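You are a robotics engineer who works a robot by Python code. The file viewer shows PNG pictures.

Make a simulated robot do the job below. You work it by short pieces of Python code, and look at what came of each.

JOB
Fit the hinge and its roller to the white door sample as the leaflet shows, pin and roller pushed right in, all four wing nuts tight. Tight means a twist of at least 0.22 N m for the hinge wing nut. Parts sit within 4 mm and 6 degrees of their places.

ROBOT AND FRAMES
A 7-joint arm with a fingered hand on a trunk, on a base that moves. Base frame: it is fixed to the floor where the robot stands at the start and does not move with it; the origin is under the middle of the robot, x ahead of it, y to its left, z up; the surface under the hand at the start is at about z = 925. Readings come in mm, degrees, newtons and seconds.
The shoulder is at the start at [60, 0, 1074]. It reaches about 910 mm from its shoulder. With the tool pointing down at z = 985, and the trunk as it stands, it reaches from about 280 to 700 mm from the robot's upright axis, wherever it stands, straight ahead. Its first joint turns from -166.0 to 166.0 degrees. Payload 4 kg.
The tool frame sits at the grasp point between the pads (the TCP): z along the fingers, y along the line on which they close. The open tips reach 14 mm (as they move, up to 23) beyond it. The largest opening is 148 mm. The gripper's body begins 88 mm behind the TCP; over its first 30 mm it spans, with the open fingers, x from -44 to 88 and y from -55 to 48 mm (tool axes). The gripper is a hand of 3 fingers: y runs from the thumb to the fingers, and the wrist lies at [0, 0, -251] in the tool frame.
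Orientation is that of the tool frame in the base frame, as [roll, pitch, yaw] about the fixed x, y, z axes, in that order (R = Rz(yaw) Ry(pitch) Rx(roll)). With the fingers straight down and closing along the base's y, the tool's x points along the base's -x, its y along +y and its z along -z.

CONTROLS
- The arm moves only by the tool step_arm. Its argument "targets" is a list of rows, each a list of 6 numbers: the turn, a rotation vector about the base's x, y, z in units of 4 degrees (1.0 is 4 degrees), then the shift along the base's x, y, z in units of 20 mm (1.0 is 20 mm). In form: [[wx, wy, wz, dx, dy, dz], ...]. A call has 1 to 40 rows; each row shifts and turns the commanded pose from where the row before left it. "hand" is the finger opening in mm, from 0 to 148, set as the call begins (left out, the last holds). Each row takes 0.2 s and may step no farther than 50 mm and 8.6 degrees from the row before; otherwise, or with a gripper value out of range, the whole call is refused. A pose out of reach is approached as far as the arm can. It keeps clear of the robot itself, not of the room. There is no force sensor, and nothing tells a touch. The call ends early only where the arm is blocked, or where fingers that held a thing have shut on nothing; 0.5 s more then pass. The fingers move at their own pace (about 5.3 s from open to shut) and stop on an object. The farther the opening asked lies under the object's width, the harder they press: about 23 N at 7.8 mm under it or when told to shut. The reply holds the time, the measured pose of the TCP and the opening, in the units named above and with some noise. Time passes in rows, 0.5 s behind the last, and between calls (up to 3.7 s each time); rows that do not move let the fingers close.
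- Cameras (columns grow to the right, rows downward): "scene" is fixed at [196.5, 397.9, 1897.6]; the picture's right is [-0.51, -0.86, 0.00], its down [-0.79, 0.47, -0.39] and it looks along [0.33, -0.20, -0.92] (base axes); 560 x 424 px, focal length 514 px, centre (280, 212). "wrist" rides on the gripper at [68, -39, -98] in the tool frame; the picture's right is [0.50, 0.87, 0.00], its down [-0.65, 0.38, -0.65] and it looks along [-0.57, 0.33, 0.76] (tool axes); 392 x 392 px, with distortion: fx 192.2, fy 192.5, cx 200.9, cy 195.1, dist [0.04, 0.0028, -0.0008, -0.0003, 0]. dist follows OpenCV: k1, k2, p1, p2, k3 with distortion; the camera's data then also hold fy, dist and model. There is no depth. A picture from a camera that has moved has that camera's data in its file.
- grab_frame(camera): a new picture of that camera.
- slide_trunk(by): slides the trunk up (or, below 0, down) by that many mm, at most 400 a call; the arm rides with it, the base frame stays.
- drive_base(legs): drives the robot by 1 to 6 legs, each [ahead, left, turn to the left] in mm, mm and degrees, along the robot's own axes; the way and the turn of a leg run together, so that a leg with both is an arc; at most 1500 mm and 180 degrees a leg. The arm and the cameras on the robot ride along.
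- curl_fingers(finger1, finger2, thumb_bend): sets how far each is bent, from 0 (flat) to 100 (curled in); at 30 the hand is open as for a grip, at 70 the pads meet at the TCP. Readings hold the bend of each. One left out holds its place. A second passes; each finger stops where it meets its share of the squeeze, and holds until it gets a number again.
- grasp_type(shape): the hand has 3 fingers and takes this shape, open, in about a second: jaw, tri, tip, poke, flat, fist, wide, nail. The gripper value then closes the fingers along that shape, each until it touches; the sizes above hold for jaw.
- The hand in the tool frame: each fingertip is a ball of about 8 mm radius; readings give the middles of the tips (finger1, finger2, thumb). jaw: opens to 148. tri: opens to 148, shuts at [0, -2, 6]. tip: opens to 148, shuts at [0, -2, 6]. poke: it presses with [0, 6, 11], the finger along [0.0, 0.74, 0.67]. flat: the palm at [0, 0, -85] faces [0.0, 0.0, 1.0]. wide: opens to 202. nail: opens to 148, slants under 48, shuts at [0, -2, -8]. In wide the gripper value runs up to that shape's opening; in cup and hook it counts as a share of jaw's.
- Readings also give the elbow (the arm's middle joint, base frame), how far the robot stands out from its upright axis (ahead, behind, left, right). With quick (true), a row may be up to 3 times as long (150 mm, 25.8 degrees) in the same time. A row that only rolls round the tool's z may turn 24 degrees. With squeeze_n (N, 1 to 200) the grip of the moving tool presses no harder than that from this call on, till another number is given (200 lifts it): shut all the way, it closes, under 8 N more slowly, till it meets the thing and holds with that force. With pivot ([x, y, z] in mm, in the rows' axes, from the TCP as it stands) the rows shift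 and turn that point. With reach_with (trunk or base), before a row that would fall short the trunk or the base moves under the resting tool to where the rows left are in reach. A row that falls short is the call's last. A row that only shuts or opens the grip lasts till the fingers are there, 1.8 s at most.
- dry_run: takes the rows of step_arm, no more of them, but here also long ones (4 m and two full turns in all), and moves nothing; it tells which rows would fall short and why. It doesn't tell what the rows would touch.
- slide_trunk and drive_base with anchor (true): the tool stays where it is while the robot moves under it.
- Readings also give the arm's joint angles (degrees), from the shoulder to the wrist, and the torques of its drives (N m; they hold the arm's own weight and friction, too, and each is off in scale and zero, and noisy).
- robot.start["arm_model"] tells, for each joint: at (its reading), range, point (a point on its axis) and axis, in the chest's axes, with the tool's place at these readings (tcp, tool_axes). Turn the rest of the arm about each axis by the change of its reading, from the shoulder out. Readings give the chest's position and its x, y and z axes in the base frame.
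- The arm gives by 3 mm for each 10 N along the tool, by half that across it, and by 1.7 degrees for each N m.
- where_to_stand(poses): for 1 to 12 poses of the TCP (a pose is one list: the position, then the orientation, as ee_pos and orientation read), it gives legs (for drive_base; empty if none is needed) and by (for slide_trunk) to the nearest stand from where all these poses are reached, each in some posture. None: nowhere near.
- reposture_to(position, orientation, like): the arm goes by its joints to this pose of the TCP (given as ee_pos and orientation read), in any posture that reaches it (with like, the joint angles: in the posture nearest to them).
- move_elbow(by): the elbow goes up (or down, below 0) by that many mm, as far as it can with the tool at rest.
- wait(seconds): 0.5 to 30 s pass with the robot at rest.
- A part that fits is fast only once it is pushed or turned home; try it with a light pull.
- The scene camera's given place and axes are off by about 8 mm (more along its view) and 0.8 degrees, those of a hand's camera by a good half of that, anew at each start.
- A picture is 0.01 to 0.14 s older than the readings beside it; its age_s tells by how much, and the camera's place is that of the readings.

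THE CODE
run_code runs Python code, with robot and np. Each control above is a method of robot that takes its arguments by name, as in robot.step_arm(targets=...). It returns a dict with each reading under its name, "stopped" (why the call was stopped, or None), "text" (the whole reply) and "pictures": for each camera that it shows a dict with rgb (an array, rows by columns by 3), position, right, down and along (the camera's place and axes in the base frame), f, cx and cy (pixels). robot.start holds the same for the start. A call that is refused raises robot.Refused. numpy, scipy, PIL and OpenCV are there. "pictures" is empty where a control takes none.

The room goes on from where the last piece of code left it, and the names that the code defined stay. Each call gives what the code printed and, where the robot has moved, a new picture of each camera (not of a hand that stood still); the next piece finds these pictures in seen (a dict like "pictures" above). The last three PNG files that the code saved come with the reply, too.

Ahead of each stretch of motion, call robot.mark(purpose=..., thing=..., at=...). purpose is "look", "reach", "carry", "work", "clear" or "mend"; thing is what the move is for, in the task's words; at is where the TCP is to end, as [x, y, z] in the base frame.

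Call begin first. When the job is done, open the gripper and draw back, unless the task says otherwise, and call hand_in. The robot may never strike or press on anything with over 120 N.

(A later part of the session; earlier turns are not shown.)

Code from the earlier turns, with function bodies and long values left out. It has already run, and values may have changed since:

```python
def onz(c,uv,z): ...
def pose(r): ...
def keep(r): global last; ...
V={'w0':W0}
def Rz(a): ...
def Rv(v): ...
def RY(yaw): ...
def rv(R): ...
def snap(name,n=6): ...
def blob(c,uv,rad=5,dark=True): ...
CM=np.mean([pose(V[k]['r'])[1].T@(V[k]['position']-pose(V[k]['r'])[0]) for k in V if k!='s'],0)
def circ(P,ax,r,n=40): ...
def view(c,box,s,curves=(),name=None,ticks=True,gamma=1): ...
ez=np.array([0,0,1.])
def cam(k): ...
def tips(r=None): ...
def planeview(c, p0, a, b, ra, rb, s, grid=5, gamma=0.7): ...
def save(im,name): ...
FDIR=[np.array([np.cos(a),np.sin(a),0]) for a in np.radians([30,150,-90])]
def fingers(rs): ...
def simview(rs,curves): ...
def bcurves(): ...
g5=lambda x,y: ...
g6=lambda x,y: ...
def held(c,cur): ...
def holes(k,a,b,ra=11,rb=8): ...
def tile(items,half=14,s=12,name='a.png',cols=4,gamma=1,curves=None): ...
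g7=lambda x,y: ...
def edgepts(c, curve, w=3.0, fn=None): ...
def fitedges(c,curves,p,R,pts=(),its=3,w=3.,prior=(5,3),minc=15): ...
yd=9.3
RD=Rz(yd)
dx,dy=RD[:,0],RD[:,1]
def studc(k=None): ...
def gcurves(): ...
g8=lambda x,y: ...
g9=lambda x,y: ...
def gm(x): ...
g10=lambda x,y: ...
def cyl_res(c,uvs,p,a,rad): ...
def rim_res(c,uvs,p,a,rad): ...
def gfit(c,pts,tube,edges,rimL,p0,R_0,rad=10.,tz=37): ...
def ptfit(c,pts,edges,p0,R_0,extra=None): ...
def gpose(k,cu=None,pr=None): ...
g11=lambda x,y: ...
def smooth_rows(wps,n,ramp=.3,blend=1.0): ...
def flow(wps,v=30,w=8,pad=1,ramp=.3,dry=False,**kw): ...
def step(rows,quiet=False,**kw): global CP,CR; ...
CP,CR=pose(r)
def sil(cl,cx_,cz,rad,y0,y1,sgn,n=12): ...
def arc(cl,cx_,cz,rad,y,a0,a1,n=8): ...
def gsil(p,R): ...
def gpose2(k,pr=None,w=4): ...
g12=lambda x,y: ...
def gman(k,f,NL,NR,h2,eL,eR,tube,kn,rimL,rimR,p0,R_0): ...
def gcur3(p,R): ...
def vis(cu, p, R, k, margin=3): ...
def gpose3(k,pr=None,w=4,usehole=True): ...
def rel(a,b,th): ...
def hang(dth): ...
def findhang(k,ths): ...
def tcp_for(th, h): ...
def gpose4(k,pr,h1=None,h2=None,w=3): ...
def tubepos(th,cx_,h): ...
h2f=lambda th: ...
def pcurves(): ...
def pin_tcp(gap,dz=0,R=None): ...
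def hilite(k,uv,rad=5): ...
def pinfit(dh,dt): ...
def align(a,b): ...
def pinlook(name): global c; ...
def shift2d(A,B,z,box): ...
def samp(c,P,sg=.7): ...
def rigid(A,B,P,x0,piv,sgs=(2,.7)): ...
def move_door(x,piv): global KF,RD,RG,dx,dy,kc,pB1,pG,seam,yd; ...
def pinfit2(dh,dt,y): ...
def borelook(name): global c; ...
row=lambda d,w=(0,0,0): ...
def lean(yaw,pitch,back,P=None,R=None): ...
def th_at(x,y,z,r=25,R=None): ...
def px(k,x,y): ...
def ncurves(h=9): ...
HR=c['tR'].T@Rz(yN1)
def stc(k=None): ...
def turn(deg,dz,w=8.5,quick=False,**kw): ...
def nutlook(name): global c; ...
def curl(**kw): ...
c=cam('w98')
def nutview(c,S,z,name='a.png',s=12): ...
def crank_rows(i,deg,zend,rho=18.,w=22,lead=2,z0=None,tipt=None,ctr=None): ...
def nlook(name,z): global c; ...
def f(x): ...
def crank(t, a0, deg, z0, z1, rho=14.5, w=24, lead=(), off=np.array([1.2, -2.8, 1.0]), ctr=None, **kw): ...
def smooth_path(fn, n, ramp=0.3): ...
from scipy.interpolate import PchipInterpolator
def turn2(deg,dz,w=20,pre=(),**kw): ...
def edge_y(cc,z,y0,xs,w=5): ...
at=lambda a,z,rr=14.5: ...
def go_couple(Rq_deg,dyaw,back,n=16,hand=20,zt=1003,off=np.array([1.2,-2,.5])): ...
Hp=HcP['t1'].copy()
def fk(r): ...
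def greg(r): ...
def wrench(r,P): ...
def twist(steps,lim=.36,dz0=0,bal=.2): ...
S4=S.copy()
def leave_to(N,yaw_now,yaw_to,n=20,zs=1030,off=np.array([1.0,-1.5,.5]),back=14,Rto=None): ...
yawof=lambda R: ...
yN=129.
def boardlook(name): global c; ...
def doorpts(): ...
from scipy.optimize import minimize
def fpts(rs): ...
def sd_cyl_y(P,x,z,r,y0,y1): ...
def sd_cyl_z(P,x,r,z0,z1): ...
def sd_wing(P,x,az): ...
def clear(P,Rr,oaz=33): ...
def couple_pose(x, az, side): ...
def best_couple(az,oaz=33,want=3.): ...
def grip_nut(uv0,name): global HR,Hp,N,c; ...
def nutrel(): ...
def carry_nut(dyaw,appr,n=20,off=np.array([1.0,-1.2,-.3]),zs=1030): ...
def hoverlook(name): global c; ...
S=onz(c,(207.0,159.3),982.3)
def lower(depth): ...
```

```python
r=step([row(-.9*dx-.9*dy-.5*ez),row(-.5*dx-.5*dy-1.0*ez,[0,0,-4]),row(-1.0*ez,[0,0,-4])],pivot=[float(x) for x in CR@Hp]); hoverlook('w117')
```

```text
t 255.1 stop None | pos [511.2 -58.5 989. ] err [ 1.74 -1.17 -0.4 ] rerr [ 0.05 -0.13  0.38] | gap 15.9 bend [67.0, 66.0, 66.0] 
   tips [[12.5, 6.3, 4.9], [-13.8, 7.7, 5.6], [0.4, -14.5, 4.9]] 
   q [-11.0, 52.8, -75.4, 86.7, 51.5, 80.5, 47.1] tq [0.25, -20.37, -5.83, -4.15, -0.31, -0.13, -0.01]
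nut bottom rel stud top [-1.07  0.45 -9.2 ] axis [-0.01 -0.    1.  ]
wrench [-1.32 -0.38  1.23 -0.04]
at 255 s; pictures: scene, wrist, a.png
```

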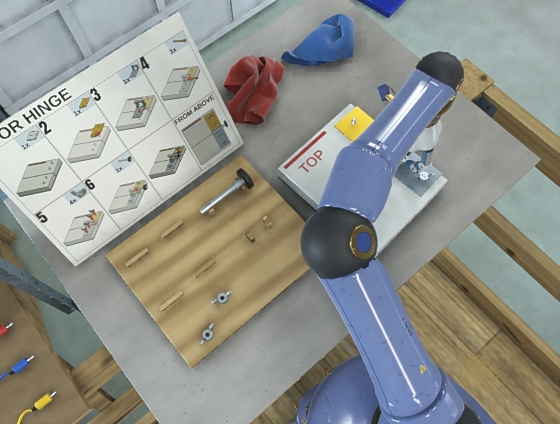

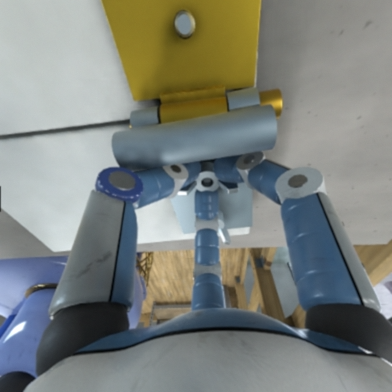

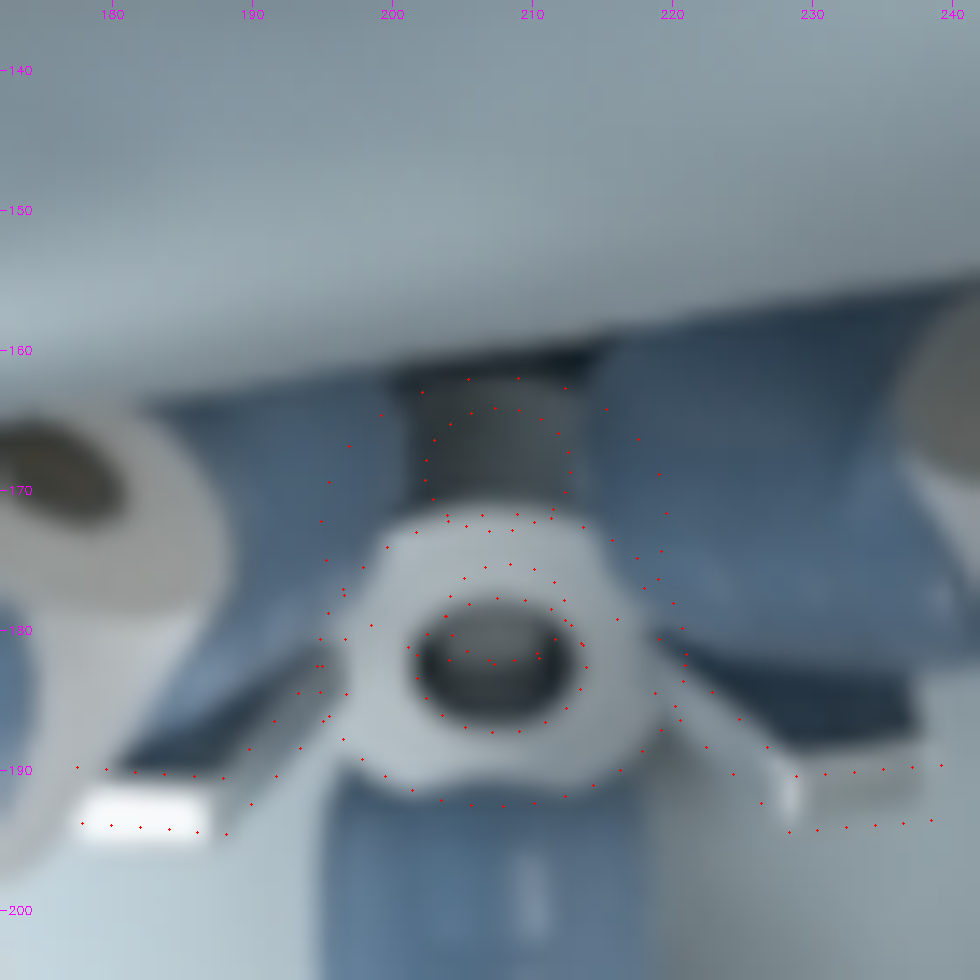

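```python
r=step([[0]*6],hand=24,squeeze_n=200); hoverlook('w118')
def clear_now(p,R,r,Rl=None,oaz=33):
    Rl=RD if Rl is None else Rl
    P,Rr=fpts(r);P=(p+P@R.T-np.r_[S[:2],981.5])@Rl; return {k:round(float(v),1) for k,v in clear(P,Rr,oaz).items()}
print(clear_now(c['tp'],c['tR'],20))
```

```text
t 256.4 stop None | pos [509.9 -60.1 989.5] err [ 0.44 -2.77  0.1 ] rerr [ 0.05 -0.13  0.38] | gap 24.9 bend [65.0, 65.0, 64.0] 
   tips [[17.0, 8.4, 4.5], [-15.4, 9.2, 4.2], [0.5, -17.1, 5.2]] 
   q [-10.9, 52.7, -75.4, 86.5, 51.4, 80.6, 47.1] tq [-0.81, -19.87, -4.17, -4.36, 0.32, 0.31, 0.0]
nut bottom rel stud top [-2.27 -0.25 -8.3 ] axis [-0.01 -0.    1.  ]
wrench [ 0.65  1.45 -1.01 -0.05]
{'tube': -3.3, 'knuckle': 9.5, 'plate': 6.3, 'outer': -1.3}
at 256 s; pictures: scene, wrist, a.png
```

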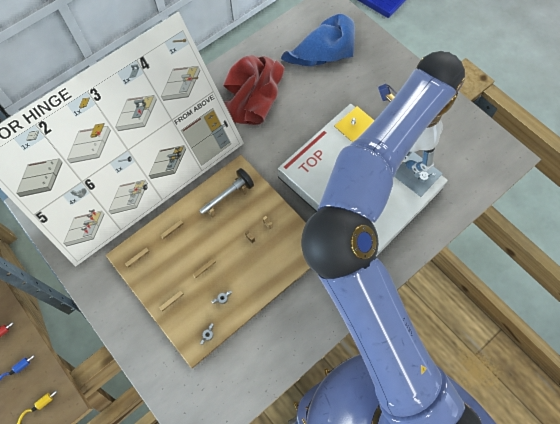

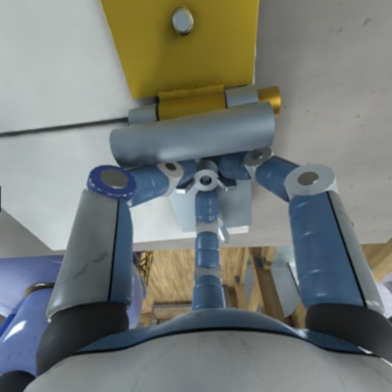

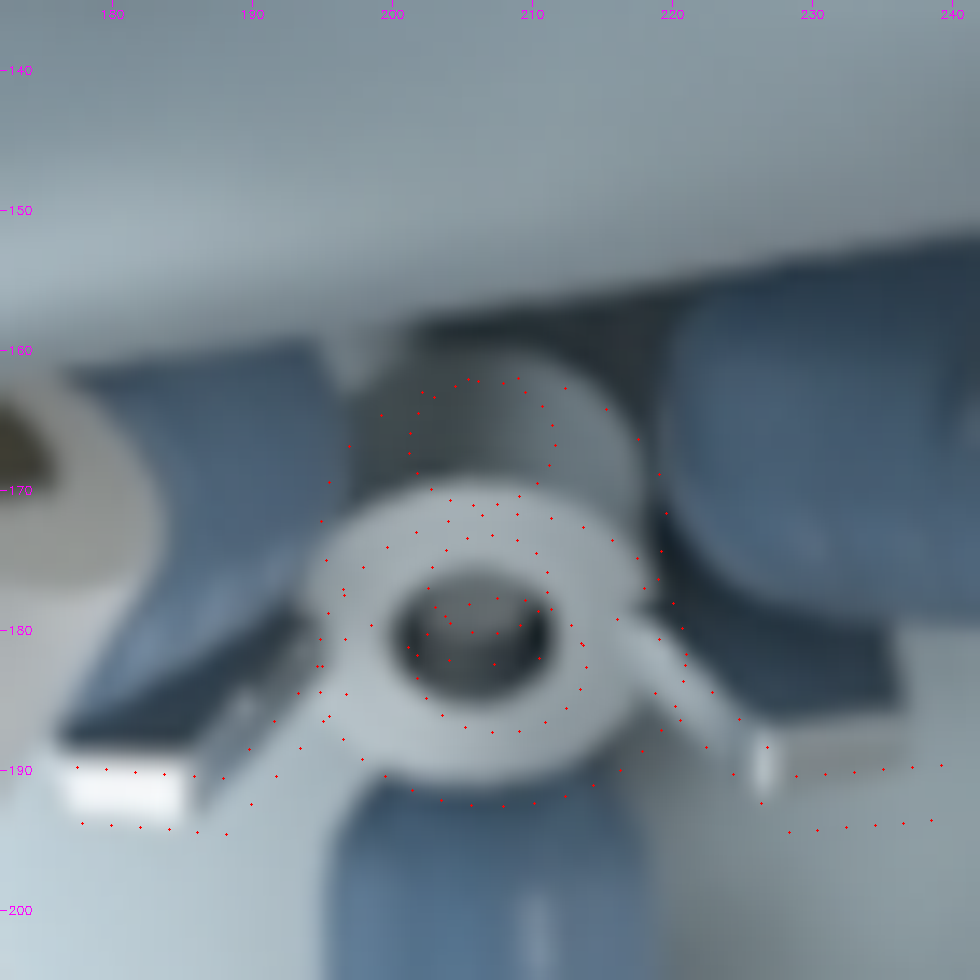

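```python
def press_angle(rho,h,lean,err=(0,0,0)):
    worst=0;lead=[]
    for a in range(0,360,30):
        tip=np.array([rho*np.cos(np.radians(a)),rho*np.sin(np.radians(a)),h])+err
        P=tip+np.outer(np.linspace(0,18,19),[0,-np.sin(np.radians(lean)),np.cos(np.radians(lean))])
        lo,hi=0,80
        if sd_wing(P,0,a-5).min()>7.7: return 90,0
        for i in range(9):
            m=(lo+hi)/2
            if sd_wing(P,0,a-m).min()<7.7: lo=m
            else: hi=m
        az=a-lo;q=P[sd_wing(P,0,az).argmin()];g=(sd_wing(q+np.eye(3)*.01,0,az)-sd_wing(q[None],0,az))/.01;cp=q-g*7.7
        t=np.cross(ez,cp);t/=np.linalg.norm(t);worst=max(worst,np.degrees(np.arccos(np.clip(g@t/np.linalg.norm(g),-1,1))));lead.append(lo)
    return worst,(min(lead),max(lead))
for lean in(29,21):
  for h in(3.5,5,6.5):
    print(lean,h,[(rho,round(press_angle(rho,h,lean)[0])) for rho in(14,15.5,17,18.5,20,21.5,23)])
print(press_angle(18.5,5,21))
```

```text
29 3.5 [(14, 43), (15.5, 38), (17, 35), (18.5, 29), (20, 31), (21.5, 32), (23, 31)]
29 5 [(14, 42), (15.5, 34), (17, 30), (18.5, 27), (20, 29), (21.5, 30), (23, 32)]
29 6.5 [(14, 37), (15.5, 33), (17, 30), (18.5, 33), (20, 32), (21.5, 29), (23, 30)]
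21 3.5 [(14, 29), (15.5, 28), (17, 20), (18.5, 21), (20, 22), (21.5, 23), (23, 25)]
21 5 [(14, 30), (15.5, 24), (17, 23), (18.5, 25), (20, 21), (21.5, 22), (23, 24)]
21 6.5 [(14, 28), (15.5, 24), (17, 20), (18.5, 22), (20, 24), (21.5, 25), (23, 24)]
(np.float64(25.096468318288093), (30.46875, 40.15625))
at 256 s; pictures: none, as the robot has not moved
```

```python
hu=blob(c,(205.8,180.4),9); hu=(205.8,180.4); S=np.r_[onz(c,hu,986.3)[:2],982.3]*.5+S*.5; print(S)
t2=np.r_[FDIR[1][:2]*48,6.]; off=np.array([1.0,-2.0,.3])
Rc=Rv(-6*dx)@RY(yd-120); print('f2 link dir',RD.T@Rc@(fingers(48)[1][1]-fingers(48)[1][0]),'other tips dz',(np.array([F[0] for F in fingers(48)])-t2)@Rc.T@RD)
at=lambda a,z,rr=18:np.r_[S[:2],z]+rr*(np.cos(np.radians(a))*dx+np.sin(np.radians(a))*dy)
def to_crank(a0,z0,first,dfirst,n=15,Rl=None,oaz=33,r0=20,zup=50):
    P0=CP.copy();R0_=CR.copy();Pe=at(a0,z0)-Rc@t2-off;w=rv(Rc@CR.T);tot=np.linalg.norm(w)
    top=P0[2]+zup
    pp=PchipInterpolator([0,.06,.24,.5,.76,1],np.array([P0,P0+first+10*ez,np.r_[(P0+2*first)[:2],top-4],np.r_[(P0[:2]+Pe[:2])/2,top],np.r_[Pe[:2],top-10],Pe]))
    yy=PchipInterpolator([0,.06,.2,.76,1],[0,dfirst/tot,dfirst/tot,1,1])
    fn=lambda t:(pp(t),Rv(float(yy(t))*w)@R0_)
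    rows=smooth_path(fn,n,.12);p,R=CP.copy(),CR.copy();out=[]
    for i,x in enumerate(rows):
        p=p+20*np.array(x[3:]);R=Rv(4*np.array(x[:3]))@R;out.append(min(clear_now(p+off,R,min(48,r0+14*(.2*(i+1)+.25)),Rl,oaz).values()))
    a=np.array(rows); print(np.linalg.norm(a[:,:3],axis=1).max()*4,np.linalg.norm(a[:,3:],axis=1).max()*20,out); return rows
def circle_rows(a0,deg,z0,z1,w=26,rho=18):
    n=int(np.ceil(abs(deg)/w))+1; ww=np.ones(n); ww[[0,-1]]=.5; g=np.r_[0,np.cumsum(ww)/ww.sum()]
    return [row(d) for d in np.diff([at(a0-deg*x,z0+(z1-z0)*x,rho) for x in g],axis=0)]
rows=to_crank(135,991.5,-1.0*dx,8)
```

```text
[509.83 -57.97 982.3 ]
f2 link dir [-0.   -8.48 20.87] other tips dz [[ 41.57  71.61  -7.53]
 [  0.     0.     0.  ]
 [-41.57  71.61  -7.53]]
18.055753354202377 18.80281695167171 [-2.6, 2.9, 10.3, 16.0, 14.3, 11.7, 10.0, 8.8, 18.5, 35.0, 34.9, 28.3, 19.3, 10.9, 6.5]
at 256 s; pictures: none, as the robot has not moved
```

```python
robot.mark(purpose='work',thing='wing nut',at=[float(x) for x in at(135,991.5)-Rc@t2])
r=step(rows+circle_rows(135,330,991.5,990.5),hand=80,quick=True); aC=135-330; zC=990.5
def clook(name,z):
    global c
    snap(name); c=cam(name); t=(tips()-S)@RD; print('tip az',np.degrees(np.arctan2(t[:,1],t[:,0])).round(),np.hypot(t[:,0],t[:,1]).round(1),t[:,2].round(1),'wrench',wrench(last,S))
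    save(np.hstack([planeview(c,np.r_[S[:2],z],dx,dy,(-12,12),(-12,12),30,grid=2,gamma=.9),nutview(c,S,z+10.2,None)]),'a.png')
clook('w119',985)
```

```text
t 262.7 stop None | pos [480.4 -10.4 990.7] err [ 0.62 -2.08 -0.45] rerr [-0.13 -0.06 -0.07] | gap 78.7 bend [48.0, 49.0, 48.0] 
   tips [[41.6, 23.7, 5.8], [-43.3, 18.3, 6.1], [0.1, -48.3, 5.6]] 
   q [-21.4, 32.8, -64.3, 103.5, 30.1, 59.3, -35.8] tq [-0.92, -14.82, -2.72, -6.44, 0.35, 0.05, -0.07]
tip az [ 73. 166. 128.] [80.  24.4 97. ] [0.1 7.3 0.2] wrench [ 1.3   0.56 -1.42 -0.07]
at 263 s; pictures: scene, wrist, a.png
```

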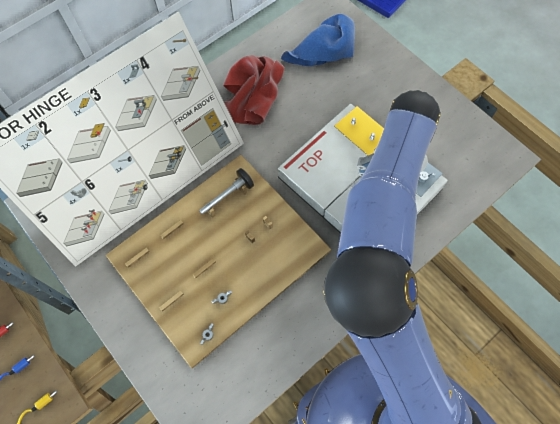

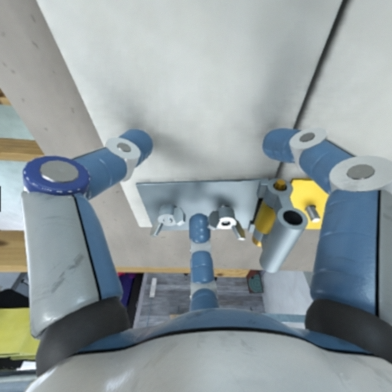

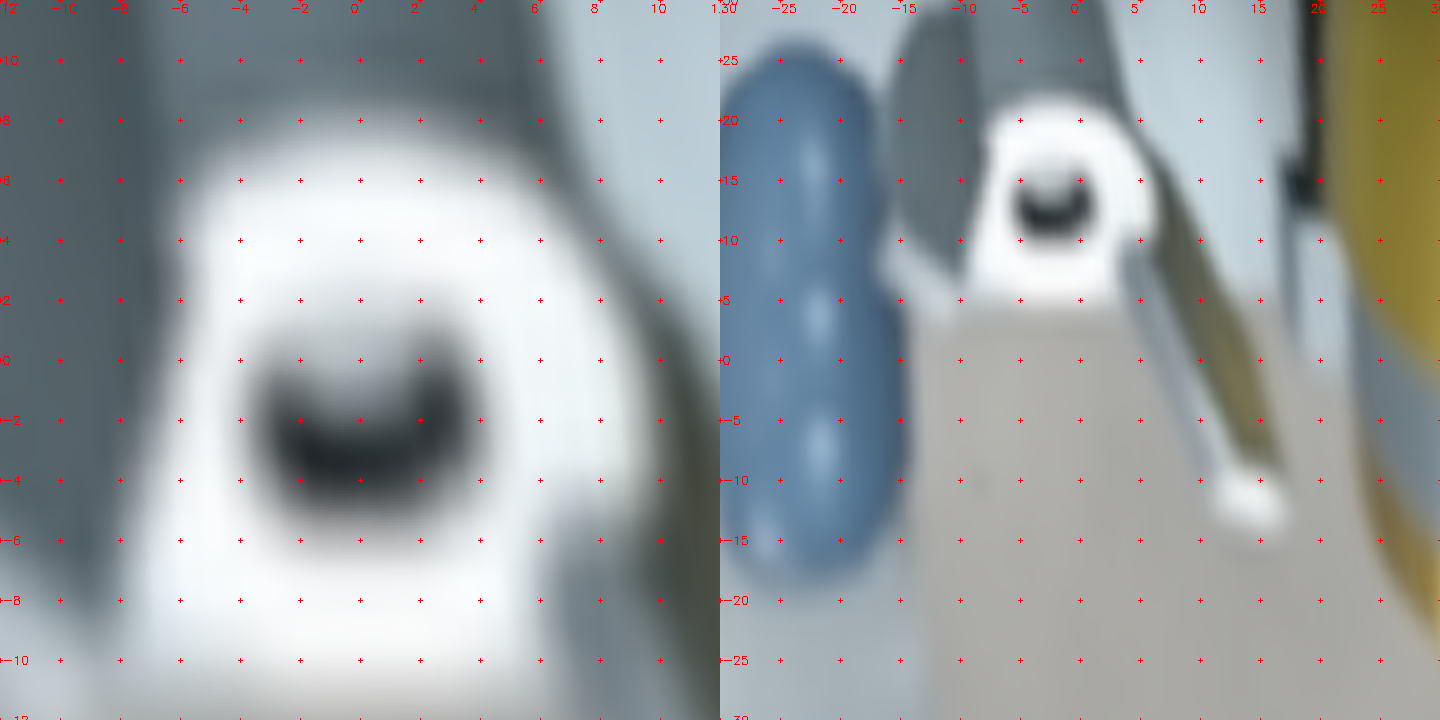

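```python
save(planeview(c,np.r_[S[:2],981.5],dx,dy,(-75,25),(-30,60),12,grid=5,gamma=.9),'a.png')
print((S4-S)@RD,(c['position']-S)@RD)
view(c,(140,170,260,250),11,(),'b.png')
```

```text
[-52.57   0.18   0.07] [-22.49 142.12 100.98]
at 263 s; pictures: a.png, b.png
```

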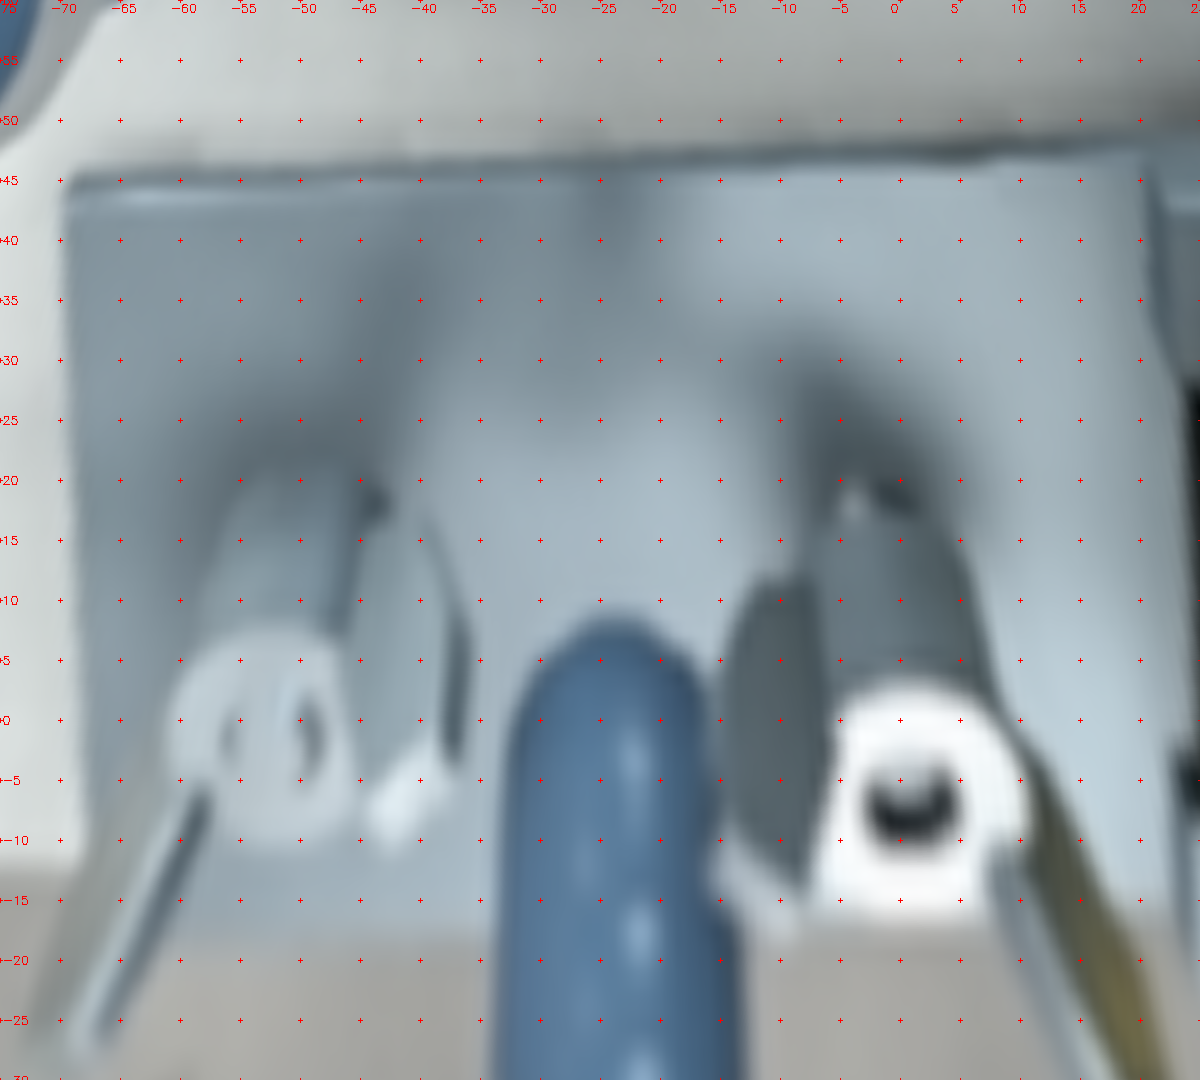

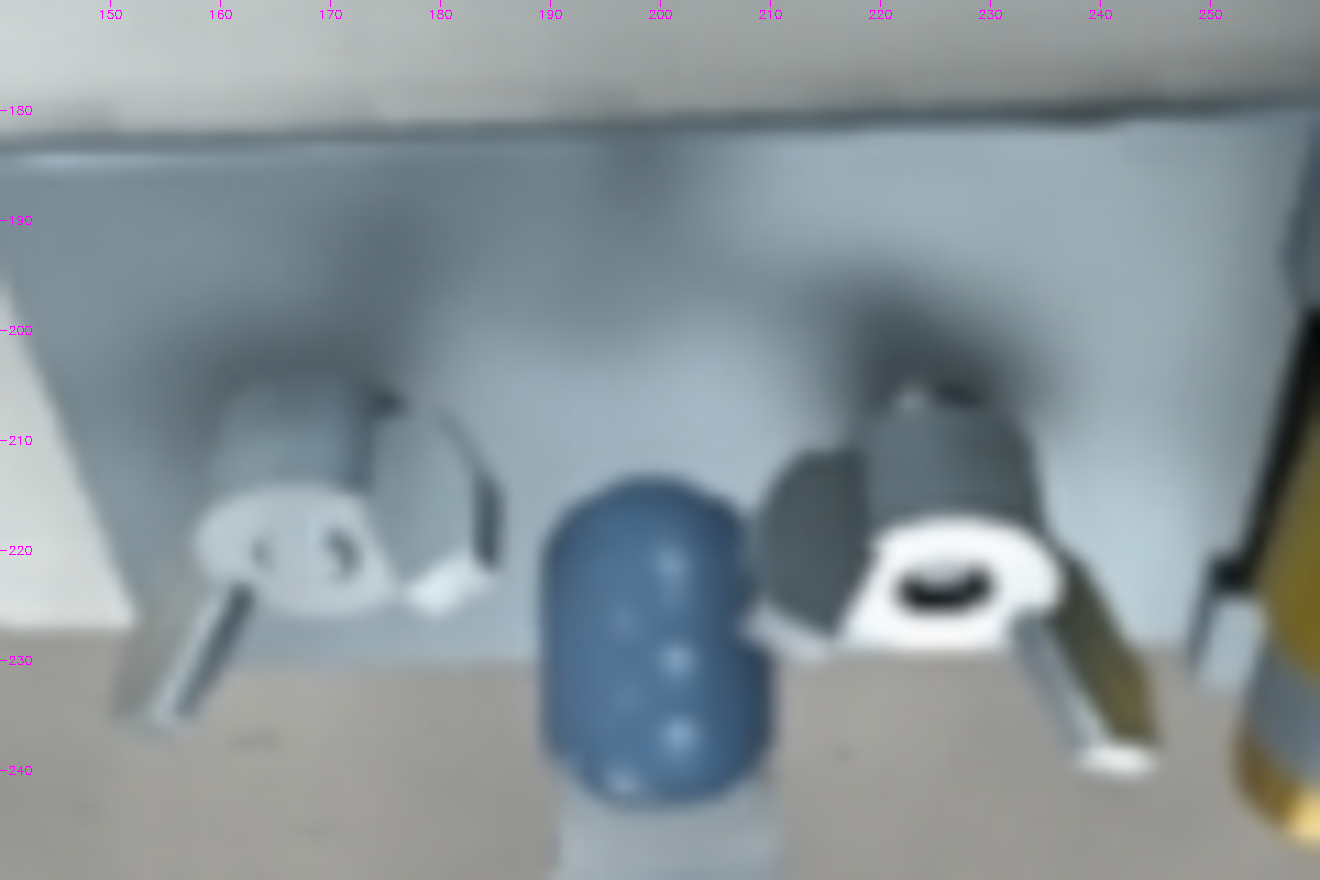

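```python
atE=lambda a,z,rx=14,ry=15.5:np.r_[S[:2],z]+rx*np.cos(np.radians(a))*dx+ry*np.sin(np.radians(a))*dy
def spin_rows(deg,dz,w=26,p0=None):
    global aC,zC
    n=int(np.ceil(abs(deg)/w))+1; ww=np.ones(n); ww[[0,-1]]=.5; g=np.cumsum(ww)/ww.sum()
    P=[CP+off+CR@t2 if p0 is None else p0]+[atE(aC-deg*x,zC+dz*x) for x in g]; aC-=deg; zC+=dz
    return [row(d) for d in np.diff(P,axis=0)]
r=step(spin_rows(540,-1.5)); clook('w120',983)
save(planeview(c,np.r_[S[:2],981.5],dx,dy,(-75,25),(-30,30),14,grid=5,gamma=.9),'b.png')
```

```text
t 267.6 stop None | pos [512.   -9.4 989.3] err [ 0.14  0.3  -0.35] rerr [-0.19 -0.25 -0.45] | gap 78.8 bend [48.0, 50.0, 48.0] 
   tips [[41.6, 23.7, 5.8], [-37.2, 25.9, 6.1], [0.1, -48.3, 5.6]] 
   q [-19.0, 37.2, -62.5, 96.8, 32.6, 62.4, -34.1] tq [0.77, -16.06, -4.4, -5.31, -0.27, -0.37, 0.0]
tip az [ 52.   4. 112.] [88.8 16.7 76.1] [-1.2  5.9 -1.3] wrench [-0.86 -2.34 -2.83 -0.05]
at 268 s; pictures: scene, wrist, a.png, b.png
```

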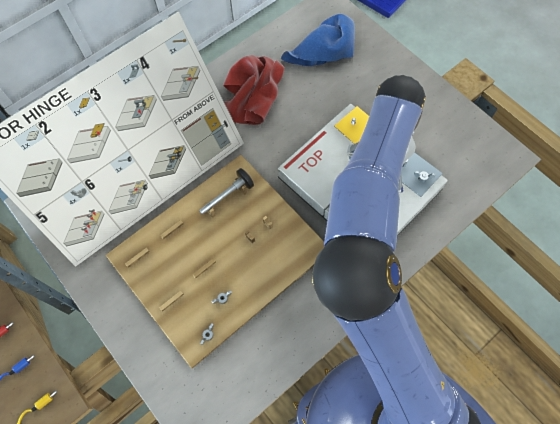

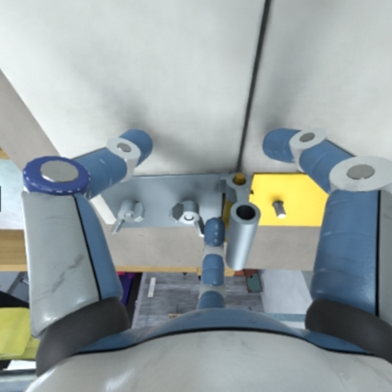

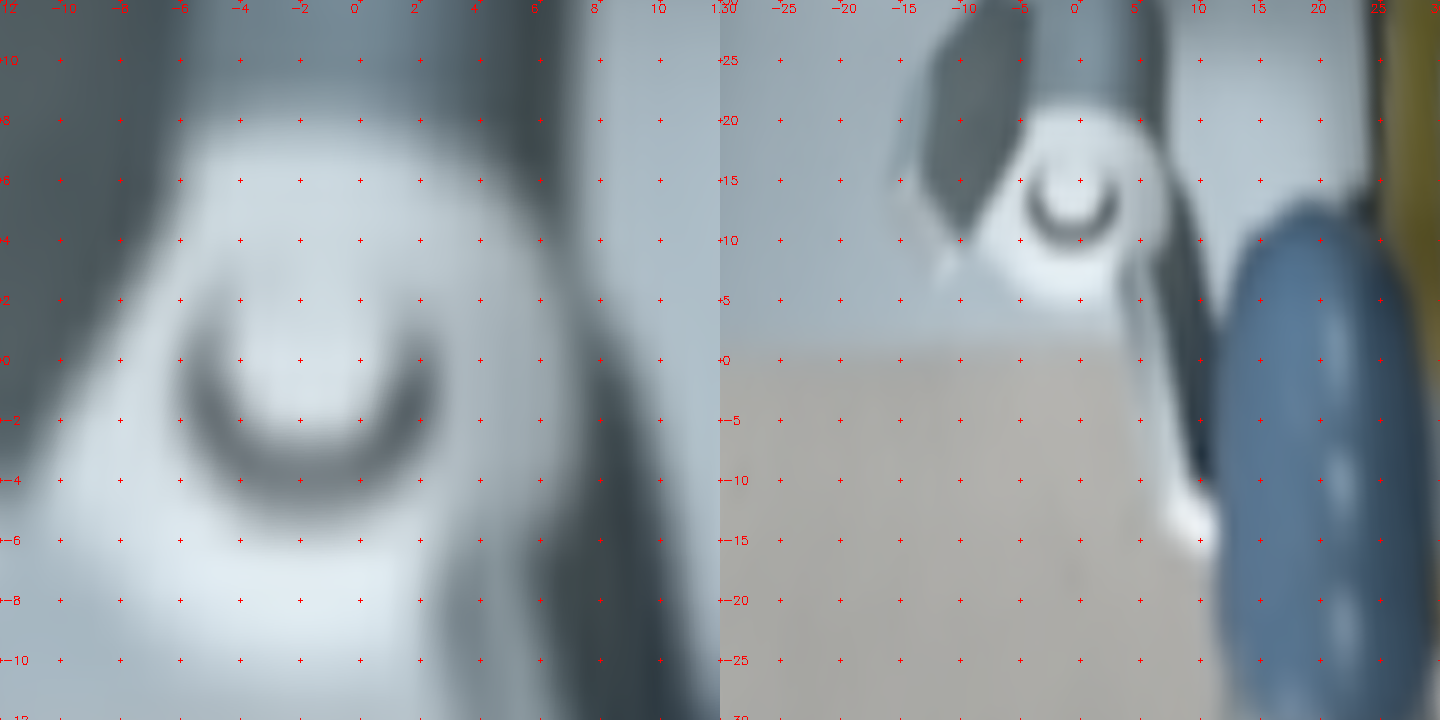

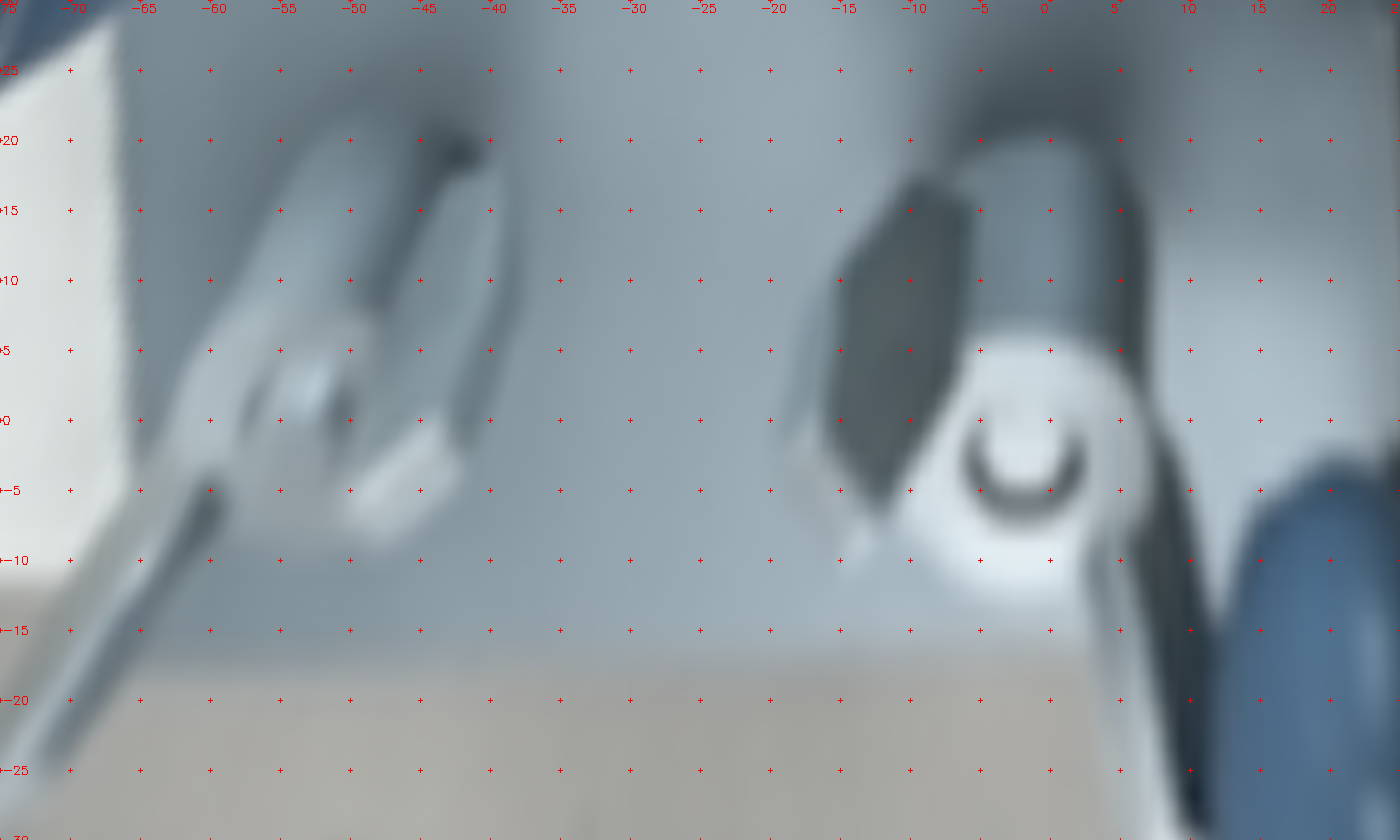

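```python
S=S-.7*dx-.3*dy
r=step(spin_rows(400,-1.3)); clook('w121',982)
save(planeview(c,np.r_[S[:2],981.5],dx,dy,(-75,25),(-30,30),14,grid=5,gamma=.9),'b.png')
```

```text
t 271.7 stop None | pos [505.1 -15.5 990.1] err [-2.78  4.36  1.75] rerr [ 0.06 -0.11 -0.47] | gap 74.4 bend [48.0, 58.0, 49.0] 
   tips [[41.6, 23.7, 5.8], [-26.0, 18.1, 3.1], [0.1, -48.3, 5.6]] 
   q [-17.9, 37.2, -62.4, 97.3, 32.8, 62.3, -35.4] tq [2.21, -14.63, -5.74, -7.94, -0.41, -3.48, -0.24]
tip az [ 54.  53. 118.] [81.1 13.7 75.6] [-0.4  8.  -0.4] wrench [  4.6  -13.48  -6.5   -0.09]
at 272 s; pictures: scene, wrist, a.png, b.png
```

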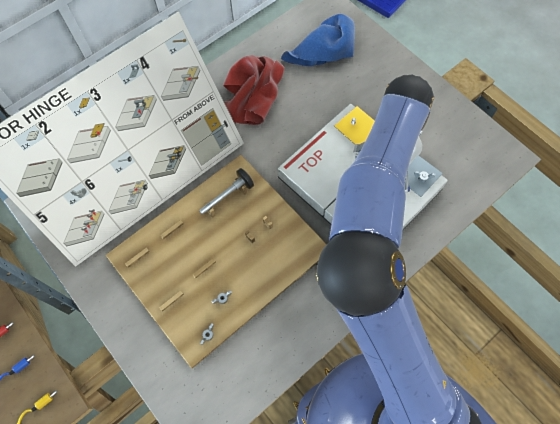

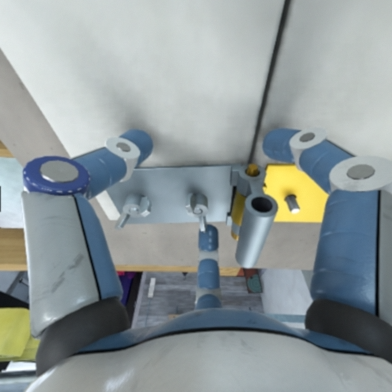

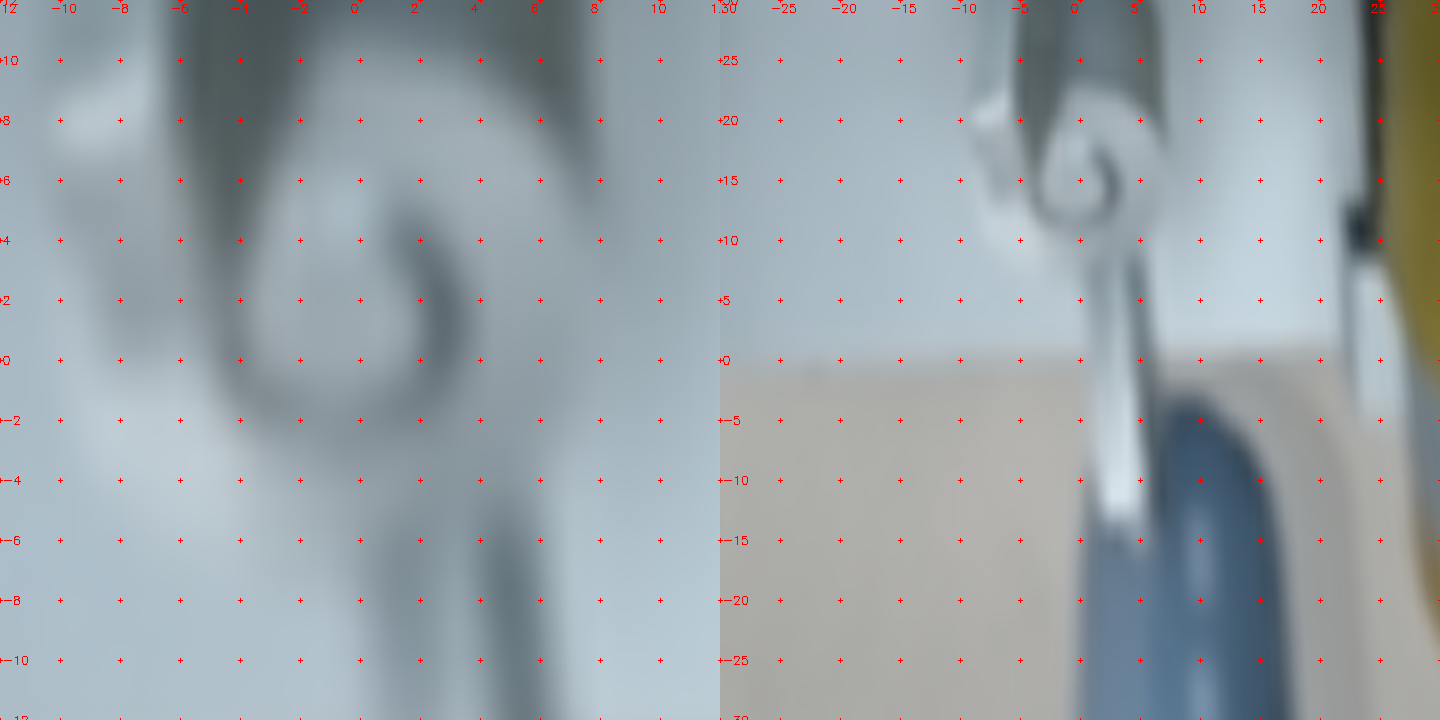

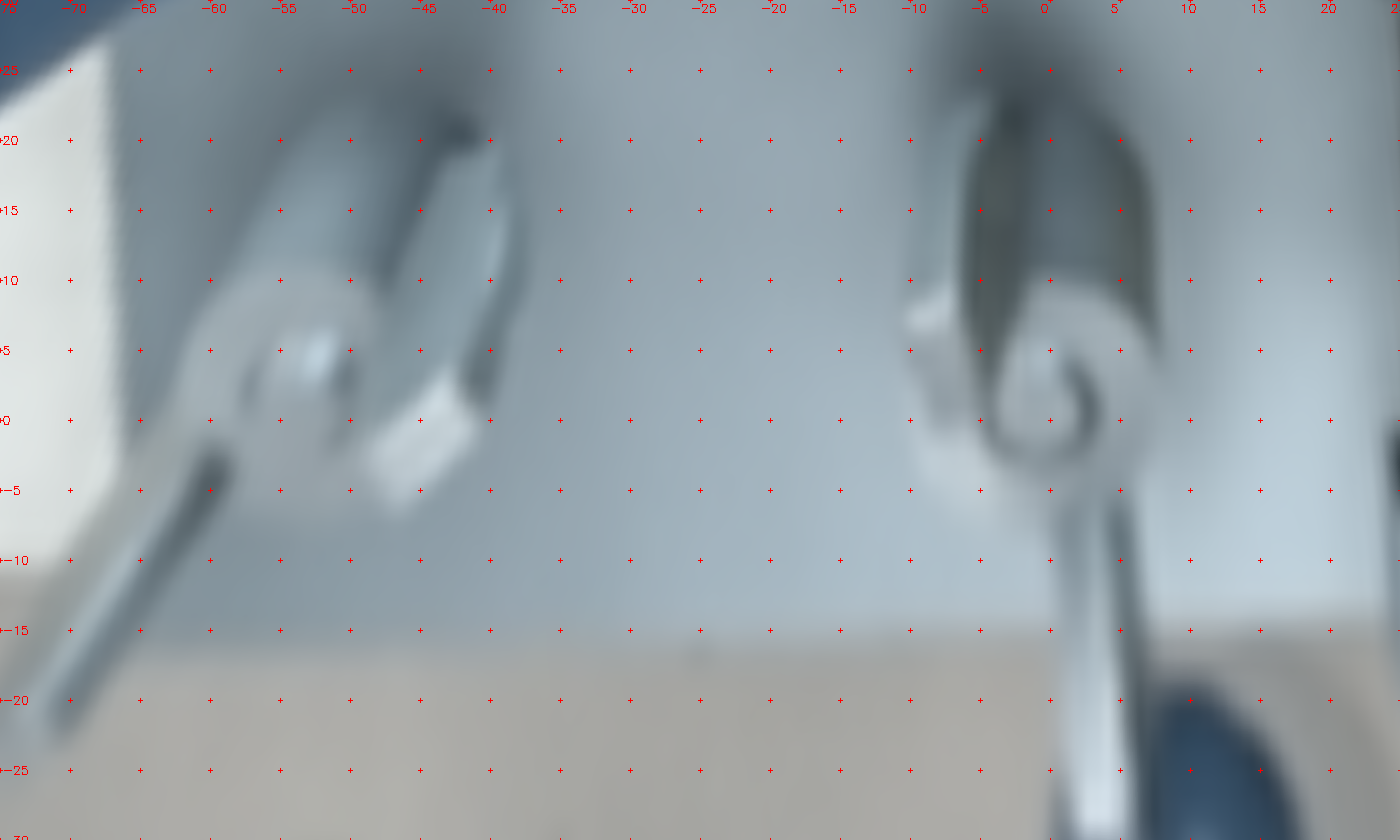

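```python
g=robot.grab_frame(camera='wrist'); print(g['text']); print(V['w121']['sd'], V['w121']['position']-pose(last)[1]@CM-CP)
```

```text
taken
[0.04 0.26 0.26] [-0.25 -0.84 -2.12]
at 272 s; pictures: none, as the robot has not moved
```

```python
def ccost(x,az,side,oaz,want=3.):
    p,R,r=couple_pose(x,az,side);P,Rr=fpts(r);P=p+P@R.T;cl=clear(P,Rr,oaz)
    own=min((sd_cyl_z(P,0,9.1,-12,0)-Rr).min()+.7,(sd_wing(P,0,az)-Rr).min()+1.7,(sd_wing(P[2],0,az)-Rr).min()-2)
    tilt=np.degrees(np.arccos(-R[2,2]))
    return sum(max(want-v,0)**2 for v in cl.values())+4*max(-own,0)**2+(tilt/25)**2+((x[0]-13.5)/3)**2+((x[2]-13.5)/3)**2+((x[1]-3.5)/6)**2+((x[3]-3.5)/6)**2
for side in(1,-1):
  for az in(-10,0,10,20,30,40):
    os_=[minimize(ccost,[13.5,z,13.5,7-z,r0],args=(az,side,33),method='L-BFGS-B',bounds=[(11,17),(-2,9)]*2+[(-55,55)]) for r0,z in((-25,3.5),(0,7),(25,3.5),(-10,8))]
    b=min(os_,key=lambda o:o.fun);p,R,r_=couple_pose(b.x,az,side);P,Rr=fpts(r_);P=p+P@R.T
    print(side,az,round(b.fun,1),b.x.round(1),'up',(-R[:,2]).round(2),{k:round(float(v),1) for k,v in clear(P,Rr).items()},P[:,0].round().tolist())
```

```text
1 -10 6.5 [ 11.    9.   13.8  -2.  -12.1] up [-0.39  0.05  0.92] {'tube': 1.5, 'knuckle': 13.6, 'plate': 2.0, 'outer': 12.0} [[12.0, 7.0, 9.0], [-15.0, -6.0, -2.0], [-11.0, 26.0, -2.0]]
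1 0 3.7 [ 11.    9.   13.9  -1.4 -11.4] up [-0.37 -0.02  0.93] {'tube': 2.3, 'knuckle': 14.8, 'plate': 2.6, 'outer': 13.1} [[11.0, 9.0, 9.0], [-14.0, -9.0, -1.0], [-16.0, 23.0, -1.0]]
1 10 2.1 [ 11.3   9.   13.5   2.1 -14.7] up [-0.33  0.03  0.94] {'tube': 2.8, 'knuckle': 16.0, 'plate': 2.9, 'outer': 7.3} [[10.0, 11.0, 9.0], [-12.0, -11.0, 2.0], [-18.0, 19.0, -1.0]]
1 20 1.2 [ 13.    8.3  13.7   2.9 -13.9] up [-0.29  0.01  0.96] {'tube': 2.8, 'knuckle': 15.8, 'plate': 2.9, 'outer': 2.9} [[9.0, 13.0, 8.0], [-10.0, -13.0, 3.0], [-21.0, 17.0, -1.0]]
1 30 7.2 [ 17.    9.   17.    1.5 -11.9] up [-0.27 -0.05  0.96] {'tube': 2.6, 'knuckle': 15.4, 'plate': 2.5, 'outer': 1.3} [[10.0, 16.0, 9.0], [-10.0, -16.0, 2.0], [-27.0, 19.0, -2.0]]
1 40 3.1 [11.   9.  11.   5.4 10.4] up [ 0.15 -0.16  0.98] {'tube': 2.6, 'knuckle': 19.2, 'plate': 9.4, 'outer': 2.4} [[3.0, 14.0, 9.0], [-3.0, -14.0, 5.0], [-24.0, 4.0, 12.0]]
-1 -10 1.2 [11.6  7.5 13.7  1.4  4.7] up [-0.21 -0.01  0.98] {'tube': 2.8, 'knuckle': 12.4, 'plate': 5.4, 'outer': 3.0} [[-15.0, -6.0, 1.0], [13.0, 7.0, 7.0], [10.0, -25.0, 7.0]]
-1 0 0.4 [13.2  5.  13.8  2.5 12.9] up [-0.18  0.15  0.97] {'tube': 2.9, 'knuckle': 11.2, 'plate': 6.5, 'outer': 6.4} [[-14.0, -9.0, 2.0], [13.0, 9.0, 5.0], [14.0, -23.0, 10.0]]
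-1 10 1.5 [12.3  6.8 14.1  1.6 19.1] up [-0.34  0.13  0.93] {'tube': 2.9, 'knuckle': 12.5, 'plate': 5.6, 'outer': 8.0} [[-12.0, -11.0, 2.0], [11.0, 11.0, 7.0], [16.0, -20.0, 13.0]]
-1 20 2.7 [12.1  7.1 16.2  2.3 25.5] up [-0.42  0.17  0.89] {'tube': 2.9, 'knuckle': 13.8, 'plate': 6.3, 'outer': 9.9} [[-12.0, -14.0, 2.0], [8.0, 12.0, 7.0], [18.0, -18.0, 17.0]]
-1 30 3.6 [12.   6.  15.7 -1.1 32.1] up [-0.55  0.09  0.83] {'tube': 2.9, 'knuckle': 13.4, 'plate': 2.9, 'outer': 10.8} [[-9.0, -15.0, -1.0], [6.0, 14.0, 6.0], [19.0, -15.0, 17.0]]
-1 40 4.7 [11.   6.6 16.6  3.  36.1] up [-0.59  0.1   0.8 ] {'tube': 2.8, 'knuckle': 15.9, 'plate': 7.0, 'outer': 18.5} [[-7.0, -17.0, 3.0], [3.0, 14.0, 7.0], [19.0, -11.0, 21.0]]
at 272 s; pictures: none, as the robot has not moved
```

```python
atE=lambda a,z,rx=14.5,ry=17:np.r_[S[:2],z]+rx*np.cos(np.radians(a))*dx+(2+ry*np.sin(np.radians(a)))*dy
def spin_check(degs,dzs=None):
    for i,d in enumerate(degs):
        r=step(spin_rows(d,-d/360*1.2,w=26 if d>60 else 30),quiet=True); w_=wrench(r,S); t=((tips()-S)@RD)[1]
        print(d,'cmd az',round((aC+180)%360-180),'tip az',round(np.degrees(np.arctan2(t[1],t[0]))),'rho',round(np.hypot(*t[:2]),1),'z',t[2].round(1),'wrench',w_.round(2),r['fingertips'][1])
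        if np.hypot(*w_[:2])>5 or -w_[3]>.105: print('load');break
spin_check([165,35,30,25])
clook('w122',981.5)
```

```text
165 cmd az 140 tip az 132 rho 24.7 z 2.3 wrench [ 2.59 -0.92 -0.1  -0.08] [-39.9, 18.2, 6.2]
35 cmd az 105 tip az 102 rho 17.1 z 3.1 wrench [ 2.85  0.26 -1.27 -0.06] [-42.0, 25.6, 6.0]
30 cmd az 75 tip az 86 rho 20.9 z 4.1 wrench [ 3.04 -0.18 -1.01 -0.08] [-40.2, 22.2, 6.0]
25 cmd az 50 tip az 82 rho 20.3 z 4.6 wrench [ 6.13 -3.16 -3.17 -0.18] [-41.2, 19.6, 5.1]
load
tip az [ 61.  82. 111.] [101.3  20.3  96.2] [-3.5  4.6 -3.5] wrench [ 6.13 -3.16 -3.17 -0.18]
at 278 s; pictures: scene, wrist, a.png
```

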